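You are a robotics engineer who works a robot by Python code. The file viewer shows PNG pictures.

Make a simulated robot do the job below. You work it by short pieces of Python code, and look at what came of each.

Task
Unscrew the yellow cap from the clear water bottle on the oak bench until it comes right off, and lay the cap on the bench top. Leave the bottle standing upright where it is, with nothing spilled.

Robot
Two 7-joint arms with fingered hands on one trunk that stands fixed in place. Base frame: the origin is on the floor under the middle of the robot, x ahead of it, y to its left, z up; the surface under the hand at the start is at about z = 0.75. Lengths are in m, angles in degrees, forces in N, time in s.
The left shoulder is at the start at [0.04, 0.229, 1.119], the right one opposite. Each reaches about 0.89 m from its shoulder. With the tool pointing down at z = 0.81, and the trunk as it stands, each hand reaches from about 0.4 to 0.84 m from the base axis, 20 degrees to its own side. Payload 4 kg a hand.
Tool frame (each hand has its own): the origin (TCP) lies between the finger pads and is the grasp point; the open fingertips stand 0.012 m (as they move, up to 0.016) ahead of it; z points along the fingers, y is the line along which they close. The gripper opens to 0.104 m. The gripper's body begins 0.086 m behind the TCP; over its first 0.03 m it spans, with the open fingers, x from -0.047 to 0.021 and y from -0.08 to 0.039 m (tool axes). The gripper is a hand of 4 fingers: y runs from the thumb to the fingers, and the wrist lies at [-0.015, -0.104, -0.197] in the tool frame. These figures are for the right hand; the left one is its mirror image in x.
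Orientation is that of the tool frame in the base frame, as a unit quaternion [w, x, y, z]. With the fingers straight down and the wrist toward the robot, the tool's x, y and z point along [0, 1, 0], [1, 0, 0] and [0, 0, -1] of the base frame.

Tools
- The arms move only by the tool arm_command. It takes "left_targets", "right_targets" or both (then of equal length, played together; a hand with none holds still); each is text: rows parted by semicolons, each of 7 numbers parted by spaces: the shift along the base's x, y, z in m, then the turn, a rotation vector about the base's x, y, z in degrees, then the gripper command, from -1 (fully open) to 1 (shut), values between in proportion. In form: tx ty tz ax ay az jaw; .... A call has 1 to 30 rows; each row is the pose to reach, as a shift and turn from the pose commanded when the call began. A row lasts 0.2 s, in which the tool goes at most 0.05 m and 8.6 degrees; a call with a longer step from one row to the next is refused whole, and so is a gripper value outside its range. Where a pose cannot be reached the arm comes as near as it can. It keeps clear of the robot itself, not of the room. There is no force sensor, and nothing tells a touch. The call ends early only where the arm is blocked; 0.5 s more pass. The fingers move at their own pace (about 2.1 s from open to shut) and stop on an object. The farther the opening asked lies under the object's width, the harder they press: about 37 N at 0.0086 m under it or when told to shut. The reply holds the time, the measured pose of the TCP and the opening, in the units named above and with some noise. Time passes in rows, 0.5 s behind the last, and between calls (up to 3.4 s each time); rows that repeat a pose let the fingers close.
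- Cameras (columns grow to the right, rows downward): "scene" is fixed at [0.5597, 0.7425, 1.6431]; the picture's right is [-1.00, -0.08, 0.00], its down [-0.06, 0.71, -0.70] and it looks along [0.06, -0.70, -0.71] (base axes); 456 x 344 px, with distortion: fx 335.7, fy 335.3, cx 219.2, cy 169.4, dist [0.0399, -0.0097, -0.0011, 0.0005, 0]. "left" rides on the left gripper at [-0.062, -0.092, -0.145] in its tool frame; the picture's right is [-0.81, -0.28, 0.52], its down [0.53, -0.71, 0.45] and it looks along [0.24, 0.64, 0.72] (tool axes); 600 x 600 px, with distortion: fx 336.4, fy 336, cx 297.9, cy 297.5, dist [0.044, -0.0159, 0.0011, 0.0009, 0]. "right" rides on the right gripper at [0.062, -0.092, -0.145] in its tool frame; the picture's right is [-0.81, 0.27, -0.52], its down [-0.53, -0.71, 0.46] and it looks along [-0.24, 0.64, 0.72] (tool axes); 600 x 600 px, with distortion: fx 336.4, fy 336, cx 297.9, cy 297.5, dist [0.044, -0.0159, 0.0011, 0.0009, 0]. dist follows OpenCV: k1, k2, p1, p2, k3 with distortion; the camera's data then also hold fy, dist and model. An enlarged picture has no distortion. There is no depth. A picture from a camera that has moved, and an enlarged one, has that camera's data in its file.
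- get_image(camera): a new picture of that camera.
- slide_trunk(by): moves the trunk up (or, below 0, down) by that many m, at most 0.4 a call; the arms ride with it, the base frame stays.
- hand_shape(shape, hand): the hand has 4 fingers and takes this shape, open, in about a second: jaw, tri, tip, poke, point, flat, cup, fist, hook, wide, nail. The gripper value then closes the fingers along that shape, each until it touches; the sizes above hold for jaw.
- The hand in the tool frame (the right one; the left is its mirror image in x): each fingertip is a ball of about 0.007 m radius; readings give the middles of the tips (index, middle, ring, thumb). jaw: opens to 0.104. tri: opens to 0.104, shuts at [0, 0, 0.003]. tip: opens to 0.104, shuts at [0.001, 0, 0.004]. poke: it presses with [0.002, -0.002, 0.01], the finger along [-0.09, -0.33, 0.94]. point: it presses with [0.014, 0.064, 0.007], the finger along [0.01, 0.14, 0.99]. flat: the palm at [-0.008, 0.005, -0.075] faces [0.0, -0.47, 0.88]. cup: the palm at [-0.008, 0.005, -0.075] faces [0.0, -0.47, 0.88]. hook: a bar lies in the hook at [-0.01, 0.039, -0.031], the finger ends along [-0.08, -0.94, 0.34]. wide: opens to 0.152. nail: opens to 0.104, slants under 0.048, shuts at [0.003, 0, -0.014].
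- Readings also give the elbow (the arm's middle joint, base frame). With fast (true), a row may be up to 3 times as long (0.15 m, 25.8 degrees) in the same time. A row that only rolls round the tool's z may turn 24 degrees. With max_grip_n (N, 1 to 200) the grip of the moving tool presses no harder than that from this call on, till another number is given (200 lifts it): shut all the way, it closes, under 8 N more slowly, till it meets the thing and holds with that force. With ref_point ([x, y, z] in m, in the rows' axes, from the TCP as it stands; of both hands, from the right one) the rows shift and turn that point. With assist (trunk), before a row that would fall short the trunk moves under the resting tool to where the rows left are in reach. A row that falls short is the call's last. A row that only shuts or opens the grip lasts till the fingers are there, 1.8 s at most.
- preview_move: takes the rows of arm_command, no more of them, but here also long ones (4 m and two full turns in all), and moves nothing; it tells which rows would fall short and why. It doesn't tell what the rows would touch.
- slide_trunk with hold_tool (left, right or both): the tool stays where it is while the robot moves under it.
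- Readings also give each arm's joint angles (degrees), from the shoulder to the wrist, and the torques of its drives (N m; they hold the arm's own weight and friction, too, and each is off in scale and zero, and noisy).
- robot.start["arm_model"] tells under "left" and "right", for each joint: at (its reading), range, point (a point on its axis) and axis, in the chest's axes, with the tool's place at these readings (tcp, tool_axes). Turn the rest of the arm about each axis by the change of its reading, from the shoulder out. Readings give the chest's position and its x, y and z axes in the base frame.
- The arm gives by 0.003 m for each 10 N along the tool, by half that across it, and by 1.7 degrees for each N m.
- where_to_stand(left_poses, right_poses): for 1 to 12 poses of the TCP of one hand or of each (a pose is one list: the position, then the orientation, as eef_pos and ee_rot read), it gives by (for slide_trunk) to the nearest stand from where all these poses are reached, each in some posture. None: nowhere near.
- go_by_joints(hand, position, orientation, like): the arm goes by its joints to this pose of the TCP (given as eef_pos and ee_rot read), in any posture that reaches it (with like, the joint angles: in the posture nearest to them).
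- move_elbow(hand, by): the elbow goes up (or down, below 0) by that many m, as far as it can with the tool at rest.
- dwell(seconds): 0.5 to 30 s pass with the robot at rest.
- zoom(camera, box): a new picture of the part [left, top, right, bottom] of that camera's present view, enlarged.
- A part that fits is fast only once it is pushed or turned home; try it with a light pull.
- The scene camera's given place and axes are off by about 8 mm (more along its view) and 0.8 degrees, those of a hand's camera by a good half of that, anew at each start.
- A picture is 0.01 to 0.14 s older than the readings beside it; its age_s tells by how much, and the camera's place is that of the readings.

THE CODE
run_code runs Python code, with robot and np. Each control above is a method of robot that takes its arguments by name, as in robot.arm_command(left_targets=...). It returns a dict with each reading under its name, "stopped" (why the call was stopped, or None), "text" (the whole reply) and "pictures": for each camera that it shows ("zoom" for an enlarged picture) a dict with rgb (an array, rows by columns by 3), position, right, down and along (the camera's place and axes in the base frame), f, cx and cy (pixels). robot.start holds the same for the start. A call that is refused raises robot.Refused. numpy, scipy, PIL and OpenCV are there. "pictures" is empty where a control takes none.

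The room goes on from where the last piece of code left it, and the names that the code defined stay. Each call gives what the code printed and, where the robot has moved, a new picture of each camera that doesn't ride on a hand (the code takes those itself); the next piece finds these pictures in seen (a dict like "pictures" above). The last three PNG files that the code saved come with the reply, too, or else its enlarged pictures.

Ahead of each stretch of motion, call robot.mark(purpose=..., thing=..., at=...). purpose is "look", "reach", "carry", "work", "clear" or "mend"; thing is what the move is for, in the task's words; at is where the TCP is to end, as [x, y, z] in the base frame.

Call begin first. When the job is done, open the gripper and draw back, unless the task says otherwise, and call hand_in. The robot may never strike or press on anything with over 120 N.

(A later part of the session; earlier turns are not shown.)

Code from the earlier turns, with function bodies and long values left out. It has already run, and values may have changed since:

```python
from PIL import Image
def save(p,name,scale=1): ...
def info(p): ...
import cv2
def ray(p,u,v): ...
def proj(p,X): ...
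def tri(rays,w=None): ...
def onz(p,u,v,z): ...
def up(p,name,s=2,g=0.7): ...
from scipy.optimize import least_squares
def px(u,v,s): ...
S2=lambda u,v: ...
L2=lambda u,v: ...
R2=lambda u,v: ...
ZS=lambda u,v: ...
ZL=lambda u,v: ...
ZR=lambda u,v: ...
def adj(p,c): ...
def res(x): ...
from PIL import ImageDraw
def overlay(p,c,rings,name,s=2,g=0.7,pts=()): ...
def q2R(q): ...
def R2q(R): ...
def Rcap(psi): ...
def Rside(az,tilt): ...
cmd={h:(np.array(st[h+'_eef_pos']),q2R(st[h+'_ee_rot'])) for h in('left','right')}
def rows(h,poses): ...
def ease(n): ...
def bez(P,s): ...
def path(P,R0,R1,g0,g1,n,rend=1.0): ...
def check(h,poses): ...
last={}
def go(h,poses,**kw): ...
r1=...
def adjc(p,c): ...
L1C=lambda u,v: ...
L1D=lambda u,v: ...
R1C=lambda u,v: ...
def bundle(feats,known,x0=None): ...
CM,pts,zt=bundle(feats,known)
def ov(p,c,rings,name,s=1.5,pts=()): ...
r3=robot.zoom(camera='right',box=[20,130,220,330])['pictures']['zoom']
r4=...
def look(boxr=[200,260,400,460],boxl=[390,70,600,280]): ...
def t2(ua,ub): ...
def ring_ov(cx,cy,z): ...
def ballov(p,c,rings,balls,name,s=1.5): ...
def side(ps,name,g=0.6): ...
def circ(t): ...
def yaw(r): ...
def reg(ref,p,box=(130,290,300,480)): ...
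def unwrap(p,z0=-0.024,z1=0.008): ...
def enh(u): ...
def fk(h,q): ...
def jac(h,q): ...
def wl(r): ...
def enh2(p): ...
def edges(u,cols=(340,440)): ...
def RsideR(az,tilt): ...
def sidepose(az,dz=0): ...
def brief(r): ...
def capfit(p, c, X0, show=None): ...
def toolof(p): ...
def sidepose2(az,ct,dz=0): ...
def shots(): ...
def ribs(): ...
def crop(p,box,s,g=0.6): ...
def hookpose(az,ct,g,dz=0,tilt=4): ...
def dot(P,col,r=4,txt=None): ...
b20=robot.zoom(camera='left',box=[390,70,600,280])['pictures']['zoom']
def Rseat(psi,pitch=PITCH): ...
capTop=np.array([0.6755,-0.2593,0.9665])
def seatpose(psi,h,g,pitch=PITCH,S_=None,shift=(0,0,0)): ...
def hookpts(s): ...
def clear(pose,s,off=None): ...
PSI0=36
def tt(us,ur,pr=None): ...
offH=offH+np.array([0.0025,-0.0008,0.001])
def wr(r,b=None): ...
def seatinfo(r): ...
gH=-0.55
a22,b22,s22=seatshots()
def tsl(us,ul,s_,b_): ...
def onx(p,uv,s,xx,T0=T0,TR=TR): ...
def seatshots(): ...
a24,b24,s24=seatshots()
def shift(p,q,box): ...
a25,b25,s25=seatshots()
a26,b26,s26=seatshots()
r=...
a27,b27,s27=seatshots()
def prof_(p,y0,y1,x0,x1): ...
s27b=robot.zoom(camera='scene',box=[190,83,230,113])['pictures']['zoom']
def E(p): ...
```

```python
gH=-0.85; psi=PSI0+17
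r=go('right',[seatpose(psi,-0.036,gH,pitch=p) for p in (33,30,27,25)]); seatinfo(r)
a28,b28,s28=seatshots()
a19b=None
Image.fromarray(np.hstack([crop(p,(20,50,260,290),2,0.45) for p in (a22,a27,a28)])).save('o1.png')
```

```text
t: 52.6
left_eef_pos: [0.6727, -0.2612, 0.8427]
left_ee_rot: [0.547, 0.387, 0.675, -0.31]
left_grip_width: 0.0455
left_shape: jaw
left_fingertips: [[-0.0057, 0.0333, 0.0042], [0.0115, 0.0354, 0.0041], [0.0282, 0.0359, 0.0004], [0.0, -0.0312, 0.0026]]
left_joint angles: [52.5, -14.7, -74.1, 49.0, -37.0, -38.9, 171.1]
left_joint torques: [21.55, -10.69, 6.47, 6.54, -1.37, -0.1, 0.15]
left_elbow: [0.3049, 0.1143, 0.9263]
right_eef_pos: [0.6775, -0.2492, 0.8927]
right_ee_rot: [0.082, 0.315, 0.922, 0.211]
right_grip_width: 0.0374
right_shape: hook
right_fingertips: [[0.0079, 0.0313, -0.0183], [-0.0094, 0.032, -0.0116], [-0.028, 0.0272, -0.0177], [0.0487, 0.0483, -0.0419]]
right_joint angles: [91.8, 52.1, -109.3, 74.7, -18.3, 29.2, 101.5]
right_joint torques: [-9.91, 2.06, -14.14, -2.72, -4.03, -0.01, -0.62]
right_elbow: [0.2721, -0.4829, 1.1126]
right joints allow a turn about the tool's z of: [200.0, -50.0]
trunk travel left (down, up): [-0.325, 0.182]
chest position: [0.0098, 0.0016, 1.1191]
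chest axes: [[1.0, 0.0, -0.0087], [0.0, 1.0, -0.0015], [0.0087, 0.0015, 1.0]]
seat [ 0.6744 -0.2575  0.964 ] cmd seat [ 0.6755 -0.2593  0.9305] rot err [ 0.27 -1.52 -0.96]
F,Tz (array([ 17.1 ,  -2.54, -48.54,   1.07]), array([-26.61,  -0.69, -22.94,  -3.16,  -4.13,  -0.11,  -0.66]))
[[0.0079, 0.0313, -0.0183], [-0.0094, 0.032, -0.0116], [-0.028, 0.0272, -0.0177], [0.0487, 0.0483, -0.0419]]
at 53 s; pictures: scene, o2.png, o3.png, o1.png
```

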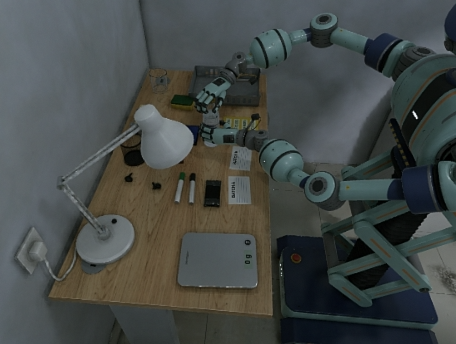

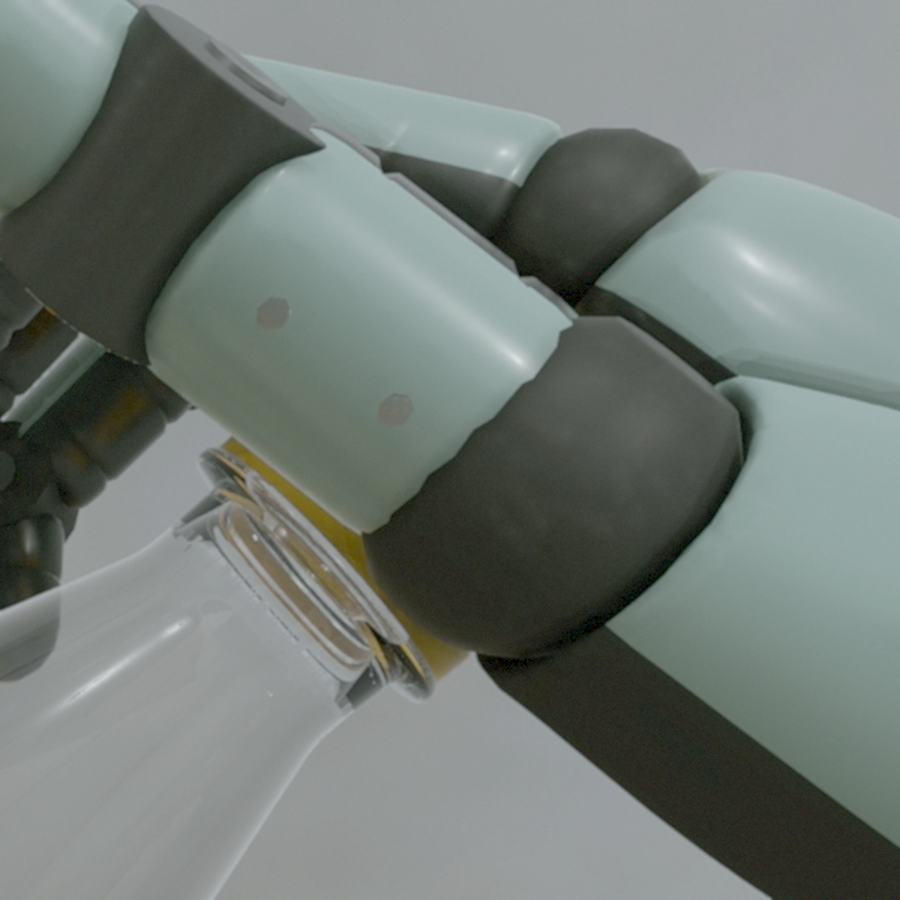

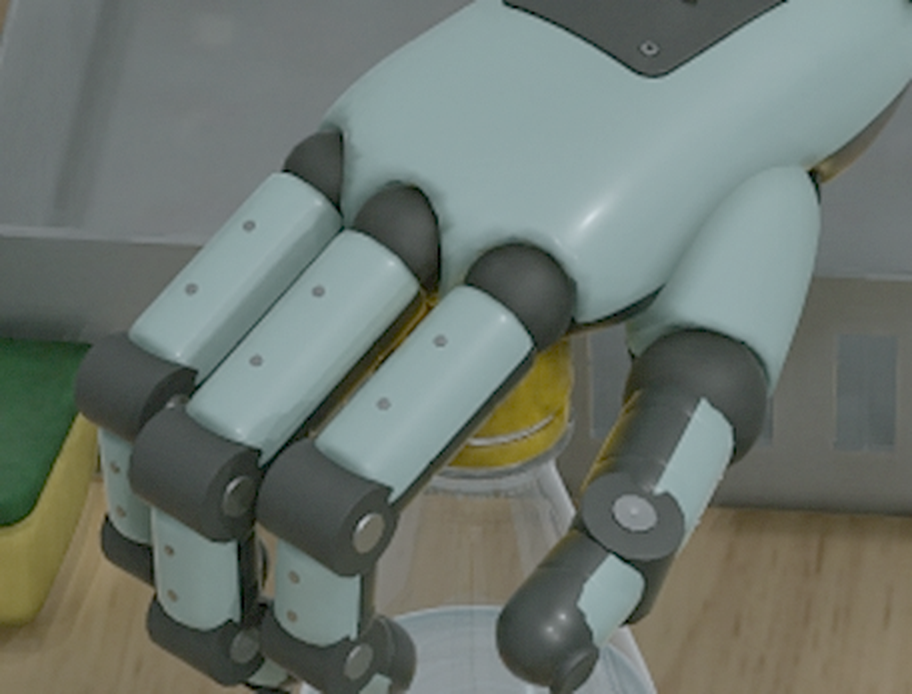

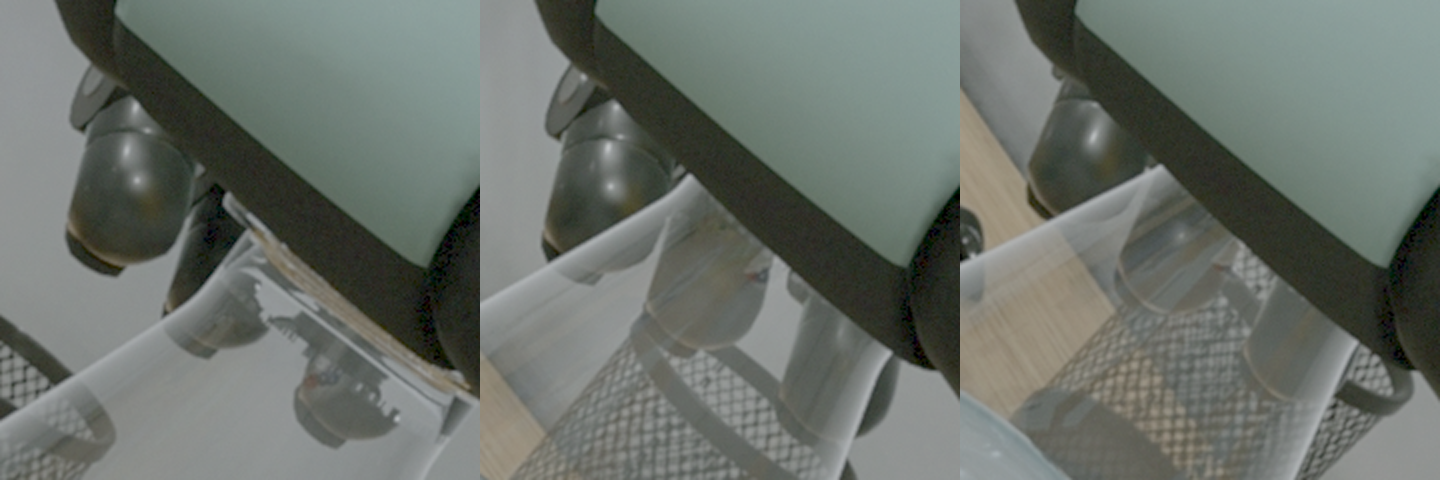

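```python
P=[seatpose(psi,-0.042,gH,pitch=25),seatpose(psi,-0.047,gH,pitch=25)]+[seatpose(psi+d,-0.047,gH,pitch=25) for d in (3,8,14,19,22)]
pv=robot.preview_move(right_targets=rows('right',P)); print(pv['text'])
if 'every row is in reach' in pv['text']:
    r=go('right',P); seatinfo(r)
    a29,b29,s29=seatshots()
```

```text
every row is in reach
right fingertips at the last pose, as now bent (base frame): [[0.672, -0.23, 0.878], [0.69, -0.232, 0.873], [0.706, -0.243, 0.876], [0.634, -0.214, 0.907]]
t: 53.6
left_eef_pos: [0.6747, -0.2647, 0.8409]
left_ee_rot: [0.548, 0.389, 0.674, -0.307]
left_grip_width: 0.0457
left_shape: jaw
left_fingertips: [[-0.0064, 0.032, 0.0044], [0.0108, 0.0338, 0.004], [0.0282, 0.0342, -0.0003], [-0.003, -0.0312, 0.0026]]
left_joint angles: [52.4, -14.7, -73.9, 49.2, -37.6, -39.1, 170.9]
left_joint torques: [17.49, -8.75, 5.5, 2.84, -0.29, -0.39, -0.01]
left_elbow: [0.3031, 0.1121, 0.9294]
right_eef_pos: [0.6826, -0.2499, 0.8939]
right_ee_rot: [0.084, 0.315, 0.922, 0.211]
right_grip_width: 0.0364
right_shape: hook
right_fingertips: [[0.0081, 0.0267, -0.0181], [-0.0114, 0.0322, -0.013], [-0.028, 0.0272, -0.0177], [0.0487, 0.0483, -0.0419]]
right_joint angles: [92.2, 52.1, -109.1, 74.9, -18.6, 29.0, 101.7]
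right_joint torques: [12.25, 0.44, 3.07, -1.2, -0.46, -0.02, -0.11]
right_elbow: [0.2737, -0.4844, 1.1197]
right joints allow a turn about the tool's z of: [200.0, -50.0]
trunk travel left (down, up): [-0.326, 0.181]
chest position: [0.0143, 0.0006, 1.1192]
chest axes: [[0.9999, 0.0, -0.013], [0.0, 1.0, -0.0006], [0.013, 0.0006, 0.9999]]
stopped in row 3 (right hand): the arm was blocked; the commanded pose is now the measured one
STOPPED stopped in row 3 (right hand): the arm was blocked; the commanded pose is now the measured one
seat [ 0.6793 -0.2581  0.9652] cmd seat [ 0.6755 -0.2593  0.9195] rot err [  0.53  -1.68 -23.  ]
F,Tz (array([  6.95,   0.88, -10.77,   0.35]), array([-4.45, -2.31, -5.73, -1.64, -0.56, -0.12, -0.15]))
[[0.0081, 0.0267, -0.0181], [-0.0114, 0.0322, -0.013], [-0.028, 0.0272, -0.0177], [0.0487, 0.0483, -0.0419]]
at 54 s; pictures: scene, o1.png, o2.png, o3.png
```

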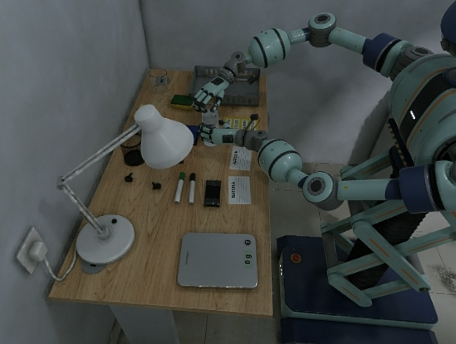

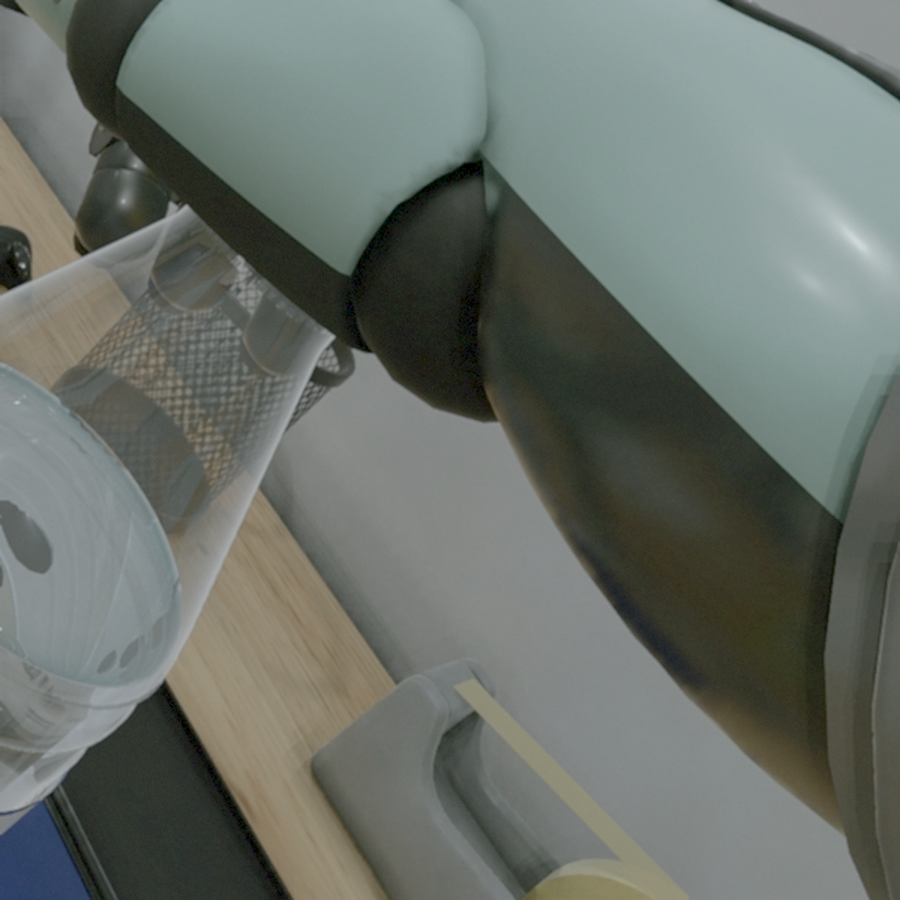

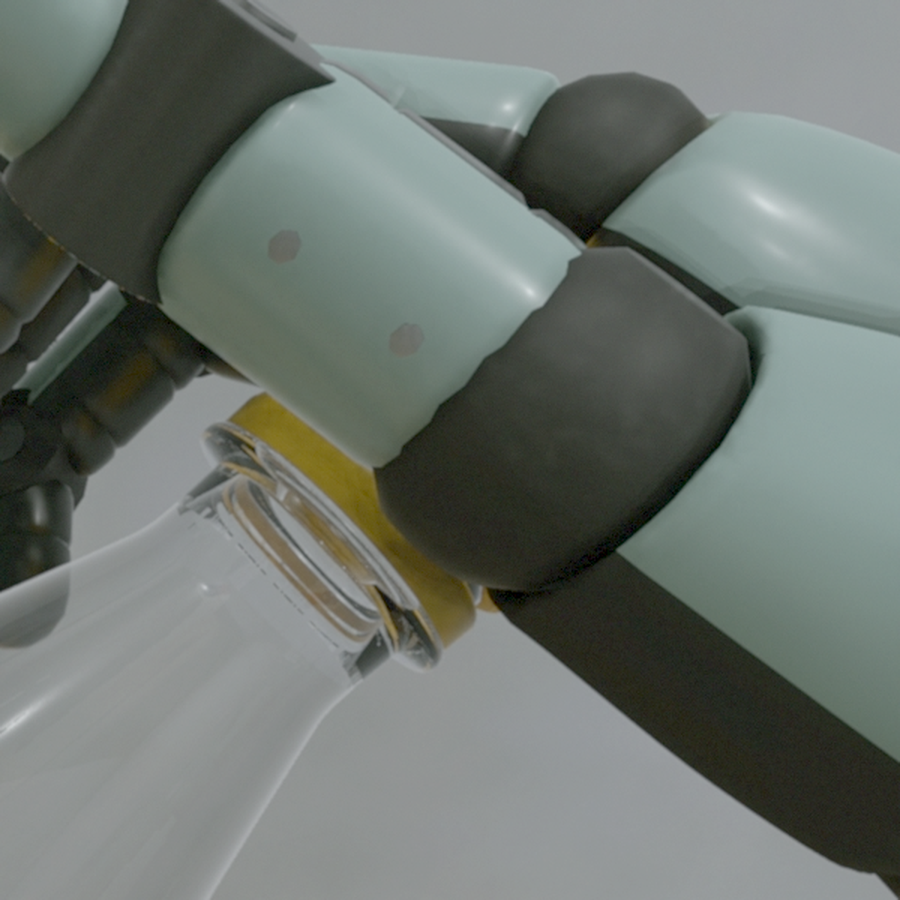

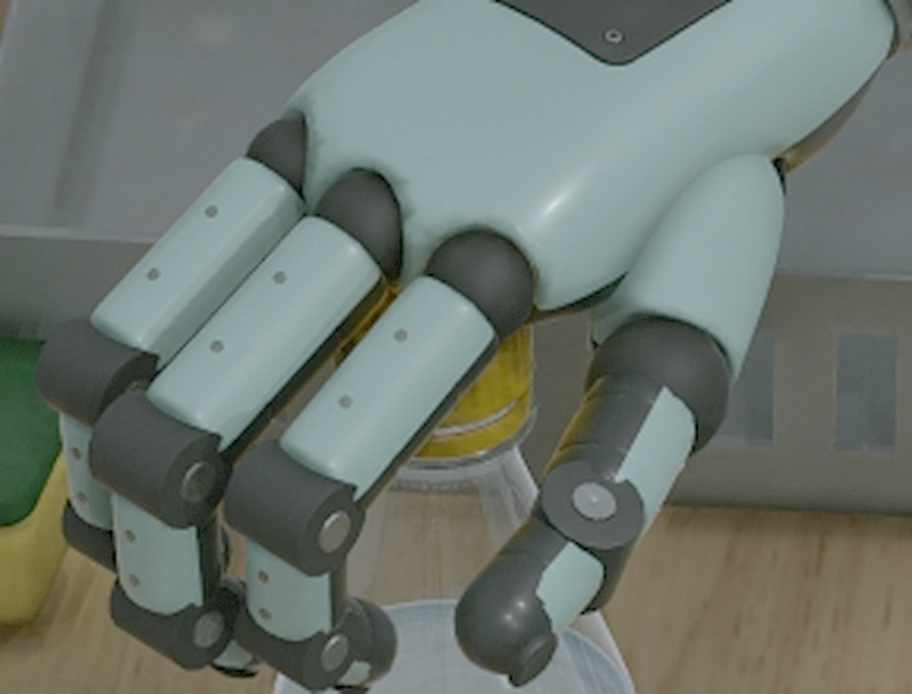

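```python
r=last['r']; cmd['right']=(np.array(r['right_eef_pos']),q2R(r['right_ee_rot']))
offH_old=offH.copy(); offH=np.array([0.003,0.0,0.0])
P=[seatpose(psi,h,gH,pitch=25) for h in (-0.009,-0.019,-0.028,-0.034)]
print(check('right',P))
r=go('right',P); seatinfo(r)
if r['stopped']: cmd['right']=(np.array(r['right_eef_pos']),q2R(r['right_ee_rot']))
else:
    a30,b30,s30=seatshots(); r_before=r
    r=go('right',[seatpose(psi+d,-0.034,gH,pitch=25) for d in (4,10,17,22)]); seatinfo(r)
    if r['stopped']: cmd['right']=(np.array(r['right_eef_pos']),q2R(r['right_ee_rot']))
a31,b31,s31=seatshots()
```

```text
(np.float64(0.01), np.float64(2.02))
t: 54.7
left_eef_pos: [0.6741, -0.263, 0.8428]
left_ee_rot: [0.549, 0.388, 0.673, -0.308]
left_grip_width: 0.0454
left_shape: jaw
left_fingertips: [[-0.0064, 0.032, 0.0044], [0.0108, 0.0338, 0.004], [0.0281, 0.0344, -0.0006], [-0.0006, -0.0309, 0.0034]]
left_joint angles: [52.5, -15.3, -73.9, 47.4, -38.2, -38.2, 172.0]
left_joint torques: [18.85, -9.91, 5.56, 4.24, -0.78, -0.42, 0.01]
left_elbow: [0.3023, 0.1123, 0.928]
right_eef_pos: [0.6801, -0.2478, 0.8923]
right_ee_rot: [0.079, 0.309, 0.923, 0.214]
right_grip_width: 0.0372
right_shape: hook
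right_fingertips: [[0.0088, 0.0293, -0.0174], [-0.0107, 0.0321, -0.0112], [-0.028, 0.0272, -0.0177], [0.0487, 0.0483, -0.0419]]
right_joint angles: [90.7, 51.4, -108.0, 73.0, -18.0, 30.8, 100.6]
right_joint torques: [-14.32, 0.72, -16.61, -1.84, -4.65, -0.28, -0.61]
right_elbow: [0.2774, -0.4805, 1.1113]
right joints allow a turn about the tool's z of: [200.0, -40.0]
trunk travel left (down, up): [-0.326, 0.181]
chest position: [0.0093, 0.0014, 1.1203]
chest axes: [[1.0, 0.0, -0.0068], [0.0, 1.0, -0.0015], [0.0068, 0.0015, 1.0]]
seat [ 0.6772 -0.2566  0.9636] cmd seat [ 0.6755 -0.2593  0.9325] rot err [ 0.62 -1.45 -0.19]
F,Tz (array([ 19.17,   0.53, -55.22,   0.81]), array([-31.02,  -2.03, -25.41,  -2.28,  -4.75,  -0.38,  -0.65]))
[[0.0088, 0.0293, -0.0174], [-0.0107, 0.0321, -0.0112], [-0.028, 0.0272, -0.0177], [0.0487, 0.0483, -0.0419]]
t: 56.2
left_eef_pos: [0.6786, -0.2682, 0.8412]
left_ee_rot: [0.55, 0.388, 0.675, -0.304]
left_grip_width: 0.0454
left_shape: jaw
left_fingertips: [[-0.0056, 0.0331, 0.0037], [0.0108, 0.0338, 0.004], [0.0276, 0.0353, -0.001], [-0.0038, -0.0306, 0.0031]]
left_joint angles: [50.9, -17.4, -69.0, 45.5, -41.9, -36.7, 169.6]
left_joint torques: [14.96, -8.84, 3.87, 2.42, -0.01, -0.28, -0.27]
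left_elbow: [0.2968, 0.0971, 0.9271]
right_eef_pos: [0.6876, -0.2572, 0.8942]
right_ee_rot: [0.054, 0.156, 0.964, 0.207]
right_grip_width: 0.0371
right_shape: hook
right_fingertips: [[0.0081, 0.0273, -0.0184], [-0.0107, 0.0321, -0.0112], [-0.028, 0.0272, -0.0177], [0.0487, 0.0483, -0.0419]]
right_joint angles: [87.4, 41.5, -102.8, 48.8, -17.3, 60.7, 88.2]
right_joint torques: [14.7, 1.5, 2.48, -2.06, -0.6, -0.37, -0.11]
right_elbow: [0.3198, -0.4353, 1.0984]
right joints allow a turn about the tool's z of: [60.0, -10.0]
trunk travel left (down, up): [-0.326, 0.181]
chest position: [0.0148, 0.0018, 1.1211]
chest axes: [[0.9999, 0.0, -0.0124], [0.0, 1.0, -0.0013], [0.0124, 0.0013, 0.9999]]
stopped in row 4 (right hand): the arm was blocked; the commanded pose is now the measured one
STOPPED stopped in row 4 (right hand): the arm was blocked; the commanded pose is now the measured one
seat [ 0.6866 -0.2638  0.9658] cmd seat [ 0.6755 -0.2593  0.9325] rot err [-1.03 -2.06 -3.89]
F,Tz (array([ 4.13, -1.92, -7.42,  0.26]), array([-2.  , -1.25, -6.32, -2.5 , -0.7 , -0.47, -0.15]))
[[0.0081, 0.0273, -0.0184], [-0.0107, 0.0321, -0.0112], [-0.028, 0.0272, -0.0177], [0.0487, 0.0483, -0.0419]]
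at 56 s; pictures: scene, o1.png, o2.png, o3.png
```

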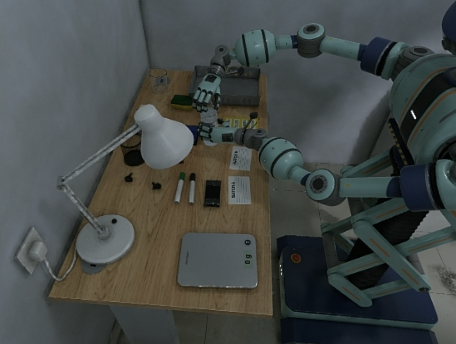

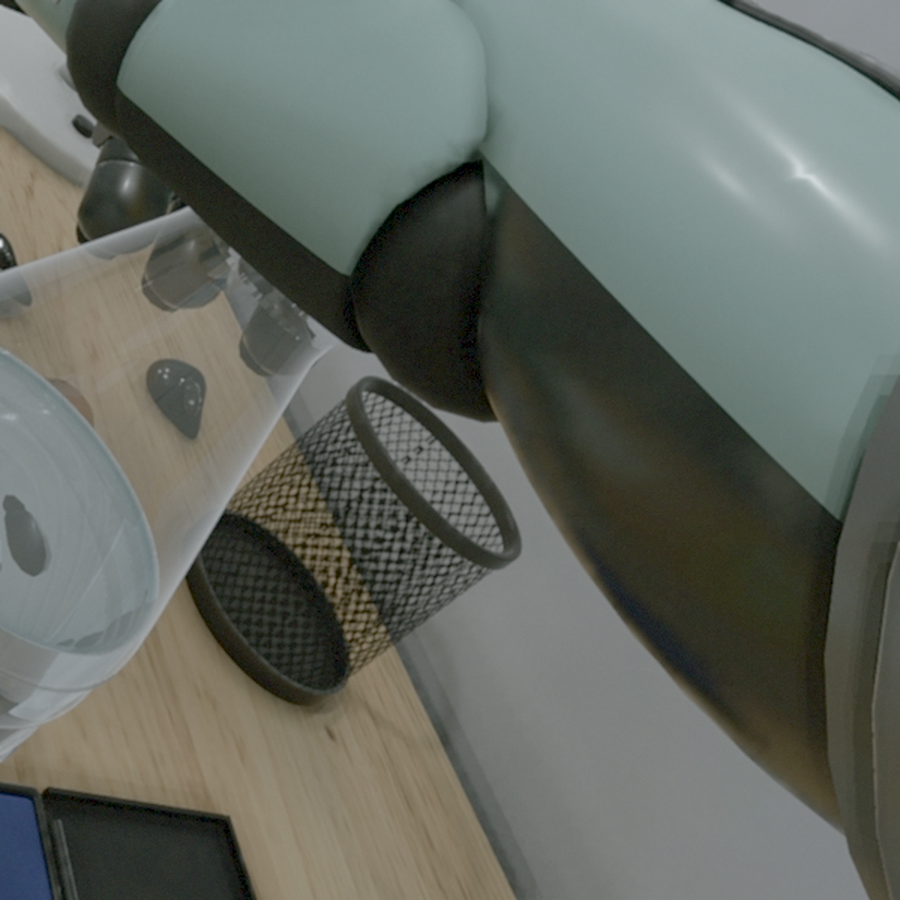

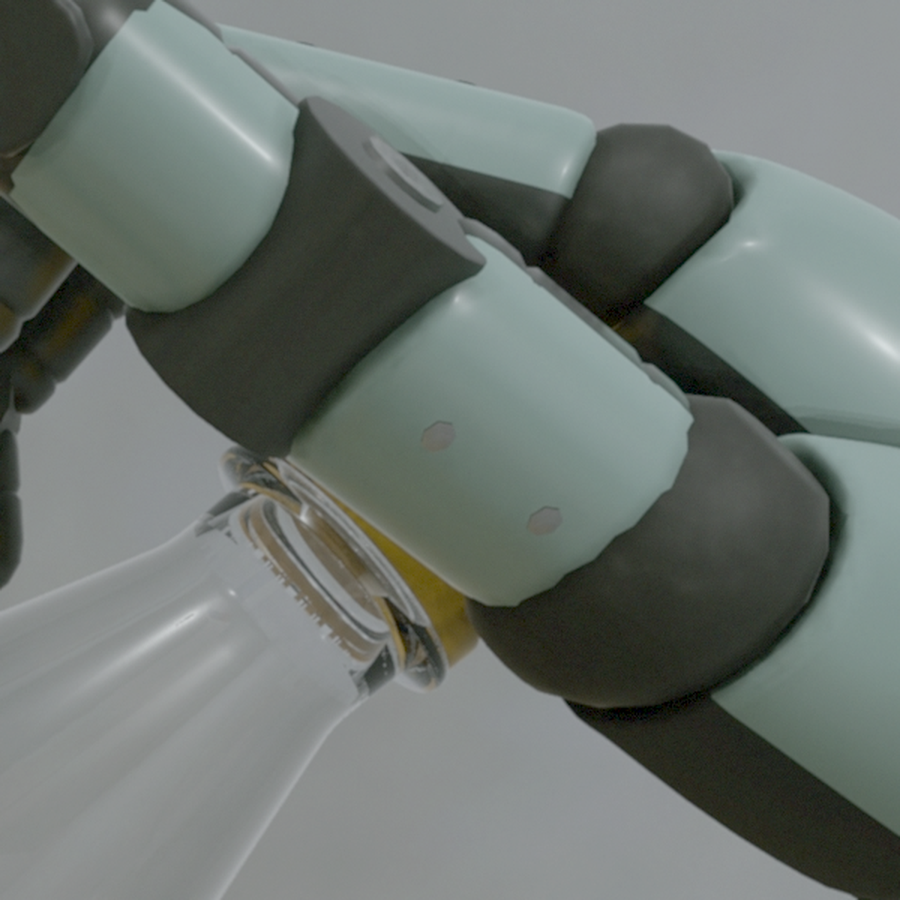

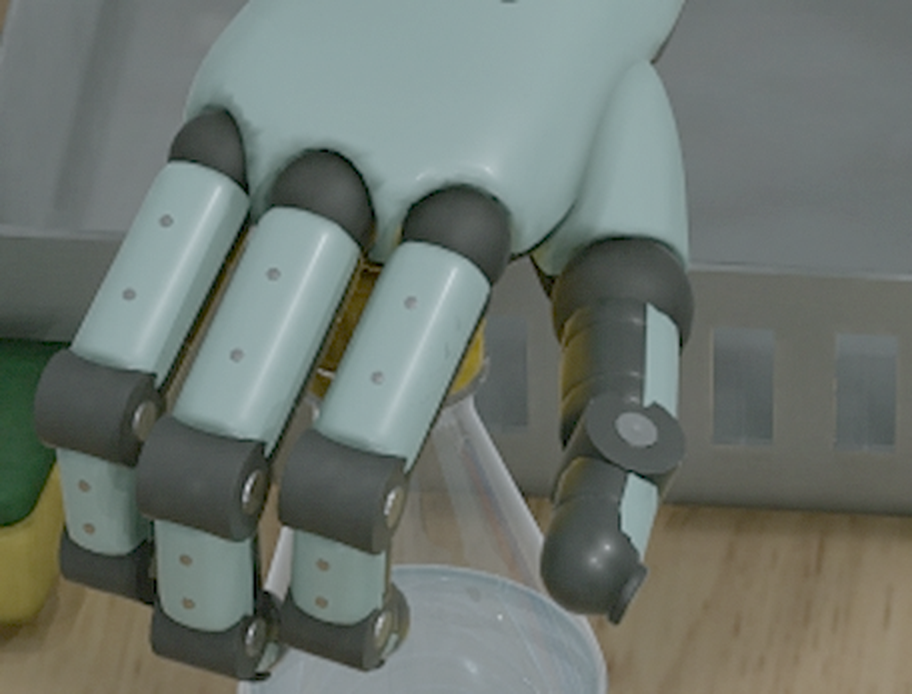

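```python
p0,R0=cmd['right']
robot.mark(purpose='clear',thing='yellow cap',at=list(map(float,p0+[-0.006,0.003,0.032])))
P=[(p0+np.array([-0.006,0.003,0.032])*s,R0,gH) for s in (0.15,0.45,0.8,1)]
r=go('right',P)
b32=robot.zoom(camera='left',box=[390,70,600,280])['pictures']['zoom']
l32=robot.get_image(camera='left')['pictures']['left']; ov(l32,'l',ring_ov(*capTop)+[(0.6755,-0.2593,0.757,0.032)],'o2.png')
U=[unwrap(p) for p in (b20,b32)]
for u in U:
    for cols in ((220,300),(300,380),(380,460),(460,540)):
        e=edges(u,cols); print('   ',e,np.round(np.diff(e),2))
    print()
Image.fromarray(np.vstack([(255*(u/255.)**.6).astype(np.uint8) for u in U]+[np.dstack([enh(u)[90:210]]*3) for u in U])).save('o1.png')
s32=robot.zoom(camera='scene',box=[180,80,260,155])['pictures']['zoom']; ov(s32,'s',[(0.6755,-0.2593,0.9665,0.0145),(0.6755,-0.2593,0.757,0.032)],'o3.png',2)
```

```text
t: 58.2
left_eef_pos: [0.6779, -0.2681, 0.8409]
left_ee_rot: [0.549, 0.387, 0.675, -0.306]
left_grip_width: 0.0454
left_shape: jaw
left_fingertips: [[-0.0056, 0.0331, 0.0037], [0.0107, 0.0356, 0.0037], [0.028, 0.0358, 0.0003], [-0.0033, -0.0304, 0.0028]]
left_joint angles: [50.7, -17.0, -69.0, 46.3, -41.7, -36.8, 169.2]
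left_joint torques: [15.23, -9.08, 4.11, 2.6, 0.04, -0.07, -0.35]
left_elbow: [0.2922, 0.0989, 0.9269]
right_eef_pos: [0.6841, -0.2569, 0.9224]
right_ee_rot: [0.052, 0.154, 0.964, 0.211]
right_grip_width: 0.0371
right_shape: hook
right_fingertips: [[0.0085, 0.0293, -0.0182], [-0.0112, 0.0317, -0.0122], [-0.028, 0.0272, -0.0177], [0.0487, 0.0483, -0.0419]]
right_joint angles: [90.3, 43.6, -102.9, 52.8, -18.2, 60.2, 91.3]
right_joint torques: [19.56, -0.23, 6.38, -0.37, 0.78, -0.01, 0.12]
right_elbow: [0.3123, -0.4464, 1.1158]
right joints allow a turn about the tool's z of: [60.0, -10.0]
trunk travel left (down, up): [-0.326, 0.181]
chest position: [0.0143, 0.0004, 1.1203]
chest axes: [[0.9999, 0.0, -0.0129], [0.0, 1.0, -0.0003], [0.0129, 0.0003, 0.9999]]
[-1 -4] 0.7814717888832092
[ 5 -8] 0.6527783870697021
    [8.93, 21.4, 23.274, 27.246] [12.47  1.87  3.97]
    [8.911, 21.367, 23.253, 27.224] [12.46  1.89  3.97]
    [8.927, 21.402, 23.286, 27.229] [12.48  1.88  3.94]
    [8.986, 21.442, 23.37, 27.252] [12.46  1.93  3.88]

    [10.094, 21.608, 23.361, 26.943] [11.51  1.75  3.58]
    [9.928, 21.501, 23.295, 26.878] [11.57  1.79  3.58]
    [9.92, 21.624, 23.302, 26.972] [11.7   1.68  3.67]
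    [10.076, 21.776, 23.511, 27.157, 29.569, 29.98] [11.7   1.73  3.65  2.41  0.41]
at 58 s; pictures: scene, o2.png, o1.png, o3.png
```

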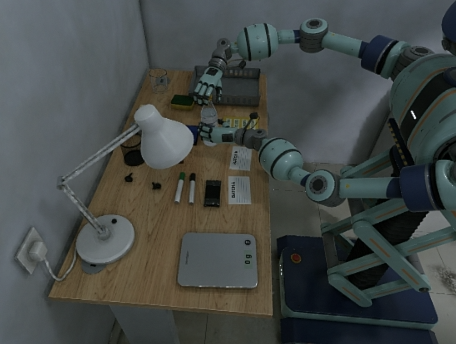

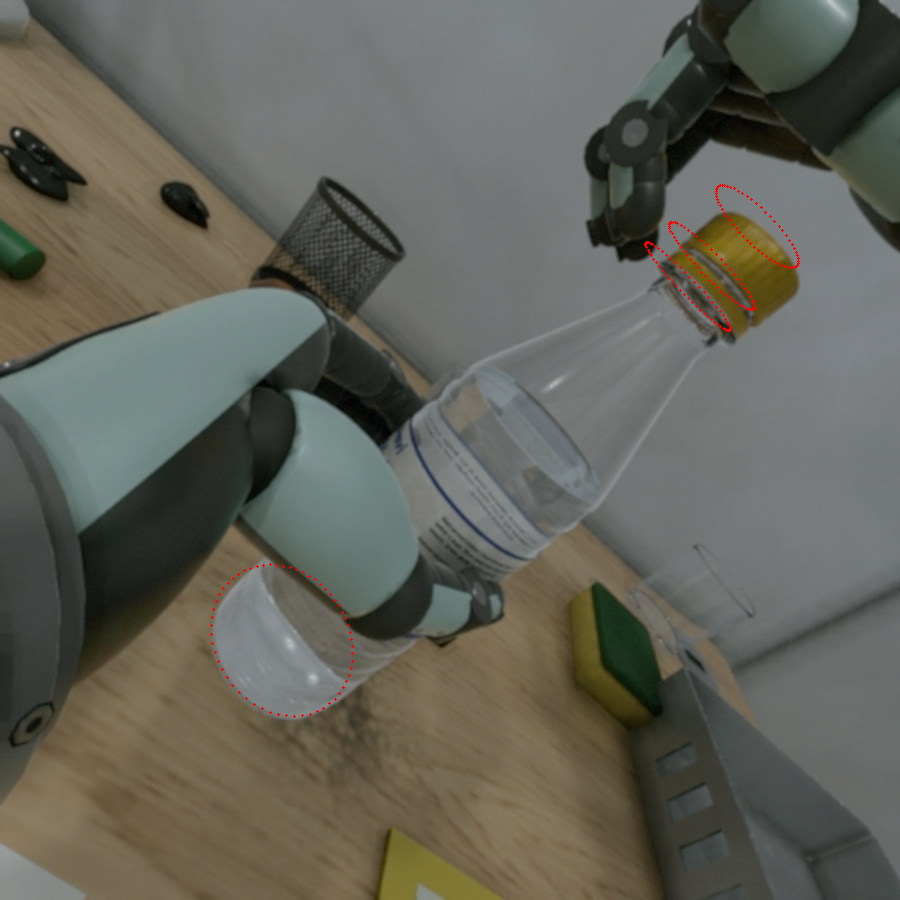

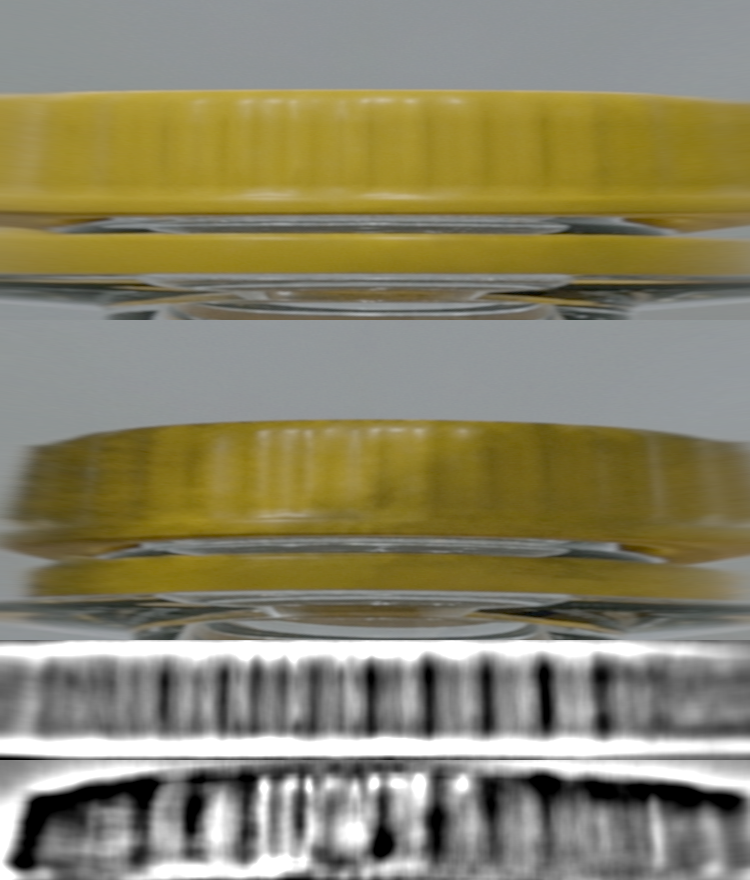

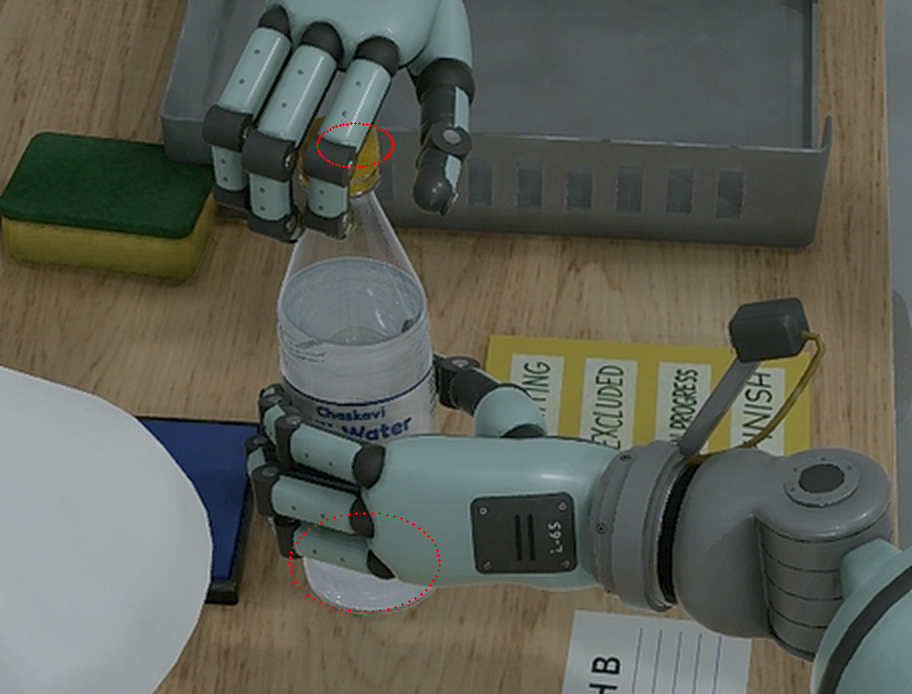

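```python
import time
def sim(par,x0=-0.5,y0=0.3,sched=None,thetas=None,rest=(8.0,-9.0,0.0),fext=(0,0),kb=0.4,follow=True):
    # units mm,N ; tool frame; cap turns by +theta relative to the hand
    kxt,kyt,kyf,Nf,Nt,kxi,mu=par; R=15.0; r=7.0; kn=10.; kt=10.
    K=np.array([[kxi,kyf],[20.,kyf],[kxt,kyt]]); c=np.array([x0,y0]); cn=c.copy()
    rest=np.array(rest); sg=np.array([1,1,-1.])
    y=c[1]+sg*np.sqrt(np.maximum((R+r-1.0)**2-(rest-c[0])**2,1)); p=np.c_[rest,y]; touch=p.copy()
    N=np.array([Nf,Nf,Nt]); ft=np.zeros(3); out=[]; al=np.arctan2(*(p-c).T[::-1]); thp=0
    seq=[(0,s) for s in (0.1,0.25,0.4,0.6,0.8,1.0)]+[(t,1.0) for t in thetas]
    for th,s in seq:
        lev=s*(sched(th) if sched else 1)
        tg=touch.copy(); tg[:,1]-=sg*N*lev/K[:,1]
        dth=np.radians(th-thp); thp=th
        def forces(v):
            c=v[:2]; p=v[2:].reshape(3,2); d=p-c; L=np.hypot(d[:,0],d[:,1]); n=d/L[:,None]; t=np.c_[-n[:,1],n[:,0]]
            a=np.arctan2(d[:,1],d[:,0]); da=(a-al+np.pi)%(2*np.pi)-np.pi
            fn=kn*np.maximum(R+r-L,0); tr=ft+kt*(R*dth-(R+r-2)*da); f=np.clip(tr,-mu*fn,mu*fn)
            Fp=fn[:,None]*n+f[:,None]*t
            return np.r_[-Fp.sum(0)-kb*(c-cn)+np.array(fext)*min(1,th/20.),(Fp-K*(p-tg)).ravel()],f,fn,a
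        v=np.r_[c,p.ravel()]; vel=np.zeros(8)
        for it in range(400):
            F=forces(v)[0]; vel=0.8*vel+F/np.array([60,60,30,30,50,30,30,30.]); v=v+vel
            if np.abs(F).max()<0.05: break
        F,ft,fn,al=forces(v); c=v[:2]; p=v[2:].reshape(3,2)
        if s==1.0: out.append(np.r_[th,ft.sum()*R*1e-3,c,p.ravel(),fn,ft])
    return np.array(out)
obs={25:([12.5,17.6,-10.2,14.2,9.2,-18.6],0.2),39:([7.8,19.6,-9.9,11.9,11.6,-17.8],0.38),55:([11.7,20.1,-10,8.9,14.4,-16.6],0.52),71:([9.1,20.6,-11,5.7,19.1,-14.3],0.6)}
TH=[3,6,9,12,15,18,21,25,28,32,36,39,43,47,51,55,59,63,67,71]
def cost(lp):
    par=np.exp(lp); o=sim(par,thetas=TH,kb=0.3); rr=[]
    for t,(pp,T) in obs.items():
        row=o[o[:,0]==t][0]; rr+=list((row[4:10]-pp)/np.array([3,1,1,1,1,1.]))+[(row[1]-T)/0.1]
    return np.r_[rr,(lp-np.log([2,2,1.4,13,26,1.5,0.8]))/np.array([1,1,1,0.6,0.6,1,0.4])]
t0=time.time()
f=least_squares(cost,np.log([2,2,1.4,13,26,1.5,0.8]),diff_step=0.04,max_nfev=25)
par=np.exp(f.x); print(np.round(par,2),f.cost,time.time()-t0)
np.set_printoptions(linewidth=200,suppress=True)
print(np.round(sim(par,thetas=TH+[75,80,85,90,95,100],kb=0.3),2)[::2])
```

```text
[ 2.32  2.05  1.44 17.44 29.62  1.54  0.8 ] 36.16601170179843 16.827958583831787
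[[  0.     0.    -0.27  -1.16   8.59  17.47  -9.08  17.47   0.21 -20.25  13.69  13.94  29.02   5.47  -4.95  -0.28]
 [  6.     0.1    0.62  -1.14   7.99  18.06  -9.28  16.85   2.3  -20.17  14.34  14.64  28.92   5.63  -1.58   2.87]
 [ 12.     0.19   1.48  -1.13   7.3   18.52  -9.48  16.11   4.36 -19.97  15.06  15.75  29.37   5.69   1.46   5.82]
 [ 18.     0.28   2.31  -1.1    6.56  18.88  -9.67  15.28   6.38 -19.65  15.72  17.08  30.05   5.73   4.2    8.64]
 [ 25.     0.37   3.22  -1.04   5.61  19.18  -9.88  14.22   8.66 -19.13  16.44  18.92  31.1    5.67   6.94  11.73]
 [ 32.     0.44   4.06  -0.95   4.6   19.33 -10.07  13.07  10.85 -18.44  17.07  20.93  32.44   5.71   9.23  14.52]
 [ 39.     0.51   4.84  -0.84   3.53  19.35 -10.24  11.82  12.92 -17.59  17.65  23.08  34.01   5.78  11.02  16.98]
 [ 47.     0.57   5.63  -0.69   2.24  19.2  -10.41  10.3   15.12 -16.44  18.27  25.59  36.07   5.92  12.41  19.36]
 [ 55.     0.61   6.3   -0.51   0.89  18.86 -10.54   8.69  17.12 -15.1   18.88  28.04  38.31   6.13  13.12  21.2 ]
 [ 63.     0.63   6.86  -0.3   -0.5   18.35 -10.65   7.01  18.9  -13.59  19.52  30.3   40.67   6.42  13.19  22.47]
 [ 71.     0.64   7.28  -0.07  -1.93  17.66 -10.73   5.27  20.43 -11.91  20.14  32.21  43.07   6.75  12.73  23.1 ]
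 [ 80.     0.63   7.59   0.21  -3.55  16.69 -10.77   3.26  21.82  -9.86  21.08  33.9   45.73   7.22  11.61  23.17]
 [ 90.     0.61   7.73   0.54  -5.34  15.38 -10.76   1.02  22.94  -7.42  22.22  35.    48.34   7.85  10.05  22.62]
 [100.     0.57   7.66   0.88  -7.1   13.84 -10.7   -1.2   23.6   -4.82  23.6   35.21  50.7    8.34   8.4   21.13]]
at 58 s; pictures: none, as the robot has not moved
```

```python
def sim(par,x0=-0.5,y0=0.3,sched=None,thetas=None,rest=(8.0,-9.0,0.0),fext=(0,0),kb=0.3,ximin=7.5):
    kxt,kyt,kyf,Nf,Nt,kxi,mu=par; R=15.0; r=7.0; kn=10.; kt=10.
    K=np.array([[kxi,kyf],[20.,kyf],[kxt,kyt]]); c=np.array([x0,y0]); cn=c.copy()
    rest=np.array(rest); sg=np.array([1,1,-1.])
    y=c[1]+sg*np.sqrt(np.maximum((R+r-0.3)**2-(rest-c[0])**2,1)); p=np.c_[rest,y]; touch=p.copy()
    N=np.array([Nf,Nf,Nt]); ft=np.zeros(3); out=[]; al=np.arctan2(*(p-c).T[::-1]); thp=0
    seq=[(0,s) for s in (0.1,0.25,0.4,0.6,0.8,1.0)]+[(t,1.0) for t in thetas]
    M=np.array([60,60,50,30,50,30,30,30.])
    for k,(th,s) in enumerate(seq):
        lev=s*(sched(th,k) if sched else 1)
        tg=touch.copy(); tg[:,1]-=sg*N*lev/K[:,1]
        dth=np.radians(th-thp); thp=th; fe=np.array(fext)*min(1,th/20.)
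        def forces(v):
            c=v[:2]; p=v[2:].reshape(3,2); d=p-c; L=np.hypot(d[:,0],d[:,1]); n=d/L[:,None]; t=n[:,::-1]*[-1,1]
            a=np.arctan2(d[:,1],d[:,0]); da=(a-al+np.pi)%(2*np.pi)-np.pi
            fn=kn*np.maximum(R+r-L,0); tr=ft+kt*(R*dth-(R+r-2)*da); f=np.minimum(np.maximum(tr,-mu*fn),mu*fn)
            Fp=fn[:,None]*n+f[:,None]*t; Fs=K*(p-tg)
            if p[0,0]<ximin: Fs[0,0]+=15*(p[0,0]-ximin)
            return np.concatenate([-Fp.sum(0)-kb*(c-cn)+fe,(Fp-Fs).ravel()]),f,fn,a
        v=np.r_[c,p.ravel()]; vel=np.zeros(8)
        for it in range(300):
            F=forces(v)[0]; vel=0.8*vel+F/M; v=v+vel
            if np.abs(F).max()<0.05: break
        F,ft,fn,al=forces(v); c=v[:2]; p=v[2:].reshape(3,2)
        if s==1.0: out.append(np.r_[th,ft.sum()*R*1e-3,c,p.ravel(),fn,ft])
    return np.array(out)
fits={}
for mu in (0.7,1.0,1.4):
    def cst(lp): 
        par=np.r_[np.exp(lp),1.5,mu]; o=sim(par,thetas=TH); rr=[]
        for t,(pp,T) in obs.items():
            row=o[o[:,0]==t][0]; rr+=list((row[4:10]-pp)/np.array([3,1,1,1,1,1.]))+[(row[1]-T)/(0.2 if t<50 else 0.08)]
        return np.r_[rr,(lp-np.log([2,2,1.4,13,26]))/np.array([1,1,1,0.5,0.5])]
    f=least_squares(cst,np.log([2,2,1.4,13,26]),diff_step=0.04,max_nfev=15); fits[mu]=np.r_[np.exp(f.x),1.5,mu]; print(mu,np.round(fits[mu],2),round(f.cost,1))
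    o=sim(fits[mu],thetas=TH); print(np.round(o[np.isin(o[:,0],[25,39,55,71])],2))
T2=list(range(4,112,4))
for mu,par in fits.items():
    for x0 in (-8,-5,-0.5,3):
        print(mu,x0,[ (lev,)+tuple(np.round(o[o[:,1].argmax(),:2],2)) for lev in (0.25,0.5,0.75,1,1.4) for o in [sim(par,x0=x0,sched=lambda t,k:lev,thetas=T2)]])
```

```text
0.7 [ 2.47  1.17  0.85 14.72 25.35  1.5   0.7 ] 15.2
[[ 25.     0.43   3.22  -1.11   7.17  19.27  -9.8   14.36   8.54 -19.54  12.44  17.8   28.15   8.71   5.99  13.83]
 [ 39.     0.58   4.61  -0.97   7.09  19.57 -10.25  11.82  12.57 -17.95  13.12  23.93  32.49   9.18  10.56  19.06]
 [ 55.     0.66   5.73  -0.91   7.02  19.68 -10.69   8.29  16.46 -15.5   13.65  31.79  38.95   9.56  12.52  21.75]
 [ 71.     0.61   6.27  -0.99   6.99  19.61 -11.03   4.22  19.37 -12.49  13.85  39.29  45.77   9.69  10.69  20.42]]
1.0 [ 2.53  0.8   0.56 12.67 22.56  1.5   1.  ] 18.5
[[ 25.     0.47   3.45  -1.07   7.02  19.56  -9.73  14.42   8.67 -19.72  10.61  16.58  26.38  10.61   4.98  15.42]
 [ 39.     0.62   4.83  -0.95   6.94  19.81 -10.18  11.8   12.67 -18.1   11.34  23.08  31.43  11.34   9.31  20.95]
 [ 55.     0.69   5.93  -0.91   6.85  19.87 -10.62   8.15  16.53 -15.58  11.93  31.26  39.04  11.93  10.46  23.45]
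 [ 71.     0.61   6.47  -1.02   6.82  19.76 -10.97   3.92  19.42 -12.47  12.19  38.83  47.09  12.19   7.45  21.1 ]]
1.4 [ 2.55  0.49  0.36 10.45 18.89  1.5   1.4 ] 23.4
[[ 25.     0.5    3.66  -1.11   6.91  19.79  -9.66  14.49   8.82 -20.07   8.56  14.93  23.5   11.98   4.61  16.92]
 [ 39.     0.67   5.05  -0.96   6.8   20.03 -10.11  11.82  12.82 -18.38   9.32  21.72  29.22  13.04   8.59  22.73]
 [ 55.     0.73   6.18  -0.89   6.71  20.1  -10.54   8.13  16.71 -15.77  10.05  30.    37.73  14.06   9.25  25.43]
 [ 71.     0.64   6.73  -0.96   6.66  19.99 -10.88   3.84  19.62 -12.52  10.41  37.45  46.91  14.57   5.47  22.53]]
0.7 -8 [(0.25, np.float64(4.0), np.float64(0.05)), (0.5, np.float64(4.0), np.float64(0.08)), (0.75, np.float64(8.0), np.float64(0.12)), (1, np.float64(8.0), np.float64(0.14)), (1.4, np.float64(32.0), np.float64(0.36))]
0.7 -5 [(0.25, np.float64(4.0), np.float64(0.09)), (0.5, np.float64(8.0), np.float64(0.17)), (0.75, np.float64(12.0), np.float64(0.24)), (1, np.float64(20.0), np.float64(0.33)), (1.4, np.float64(20.0), np.float64(0.34))]
0.7 -0.5 [(0.25, np.float64(8.0), np.float64(0.14)), (0.5, np.float64(16.0), np.float64(0.26)), (0.75, np.float64(24.0), np.float64(0.45)), (1, np.float64(56.0), np.float64(0.66)), (1.4, np.float64(52.0), np.float64(0.52))]
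0.7 3 [(0.25, np.float64(4.0), np.float64(0.09)), (0.5, np.float64(8.0), np.float64(0.17)), (0.75, np.float64(16.0), np.float64(0.25)), (1, np.float64(20.0), np.float64(0.36)), (1.4, np.float64(52.0), np.float64(0.53))]
1.0 -8 [(0.25, np.float64(4.0), np.float64(0.08)), (0.5, np.float64(8.0), np.float64(0.16)), (0.75, np.float64(12.0), np.float64(0.24)), (1, np.float64(20.0), np.float64(0.29)), (1.4, np.float64(48.0), np.float64(0.39))]
1.0 -5 [(0.25, np.float64(8.0), np.float64(0.12)), (0.5, np.float64(12.0), np.float64(0.27)), (0.75, np.float64(24.0), np.float64(0.47)), (1, np.float64(52.0), np.float64(0.66)), (1.4, np.float64(48.0), np.float64(0.52))]
1.0 -0.5 [(0.25, np.float64(8.0), np.float64(0.19)), (0.5, np.float64(20.0), np.float64(0.36)), (0.75, np.float64(56.0), np.float64(0.76)), (1, np.float64(56.0), np.float64(0.69)), (1.4, np.float64(52.0), np.float64(0.59))]
1.0 3 [(0.25, np.float64(8.0), np.float64(0.12)), (0.5, np.float64(12.0), np.float64(0.25)), (0.75, np.float64(20.0), np.float64(0.4)), (1, np.float64(56.0), np.float64(0.67)), (1.4, np.float64(52.0), np.float64(0.63))]
1.4 -8 [(0.25, np.float64(8.0), np.float64(0.1)), (0.5, np.float64(12.0), np.float64(0.24)), (0.75, np.float64(20.0), np.float64(0.39)), (1, np.float64(52.0), np.float64(0.63)), (1.4, np.float64(48.0), np.float64(0.51))]
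1.4 -5 [(0.25, np.float64(8.0), np.float64(0.18)), (0.5, np.float64(20.0), np.float64(0.44)), (0.75, np.float64(56.0), np.float64(0.76)), (1, np.float64(52.0), np.float64(0.7)), (1.4, np.float64(48.0), np.float64(0.59))]
1.4 -0.5 [(0.25, np.float64(12.0), np.float64(0.21)), (0.5, np.float64(28.0), np.float64(0.58)), (0.75, np.float64(56.0), np.float64(0.77)), (1, np.float64(56.0), np.float64(0.73)), (1.4, np.float64(52.0), np.float64(0.68))]
1.4 3 [(0.25, np.float64(8.0), np.float64(0.15)), (0.5, np.float64(16.0), np.float64(0.3)), (0.75, np.float64(28.0), np.float64(0.55)), (1, np.float64(56.0), np.float64(0.73)), (1.4, np.float64(72.0), np.float64(1.21))]
at 58 s; pictures: none, as the robot has not moved
```

```python
def grid(p,c,T0,TR,xx,name,box=None,s=1.5,g=0.45,sh=(0,0)):
    q=adjc(p,CM[c]); a=(255*(p['rgb']/255.)**g).astype(np.uint8)
    # rectified view of the plane x=xx of the tool frame; y right, z down
    ys=np.arange(-0.10,0.09,0.0002); zs_=np.arange(-0.15,0.03,0.0002); Y,Z=np.meshgrid(ys,zs_)
    X=T0+TR.apply(np.c_[np.full(Y.size,xx),Y.ravel(),Z.ravel()])
    uv=(proj(q,X)+sh).reshape(Y.shape+(2,)).astype(np.float32)
    im=Image.fromarray(cv2.remap(a,uv[...,0],uv[...,1],cv2.INTER_CUBIC)); d=ImageDraw.Draw(im)
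    for y in np.arange(-0.10,0.09,0.02):
        d.line([((y+0.1)/0.0002,0),((y+0.1)/0.0002,900)],fill=(255,255,0)); d.text(((y+0.1)/0.0002+2,2),'%d'%round(y*1e3),fill=(255,0,0))
    for z in np.arange(-0.14,0.03,0.02):
        d.line([(0,(z+0.15)/0.0002),(950,(z+0.15)/0.0002)],fill=(255,255,0)); d.text((2,(z+0.15)/0.0002+2),'%d'%round(z*1e3),fill=(255,0,0))
    im.save(name)
TL3=(np.array([0.6733,-0.2638,0.8424]),q2R([0.546,0.388,0.673,-0.313]))
grid(r3,'r',*TL3,-0.004,'o1.png')
grid(r1,'r',np.array([0.6442,-0.2012,0.8591]),q2R([0.546,0.388,0.674,-0.313]),-0.004,'o2.png')
grid(r4,'r',*TL3,-0.004,'o3.png')
```

```text
at 58 s; pictures: o1.png, o2.png, o3.png
```

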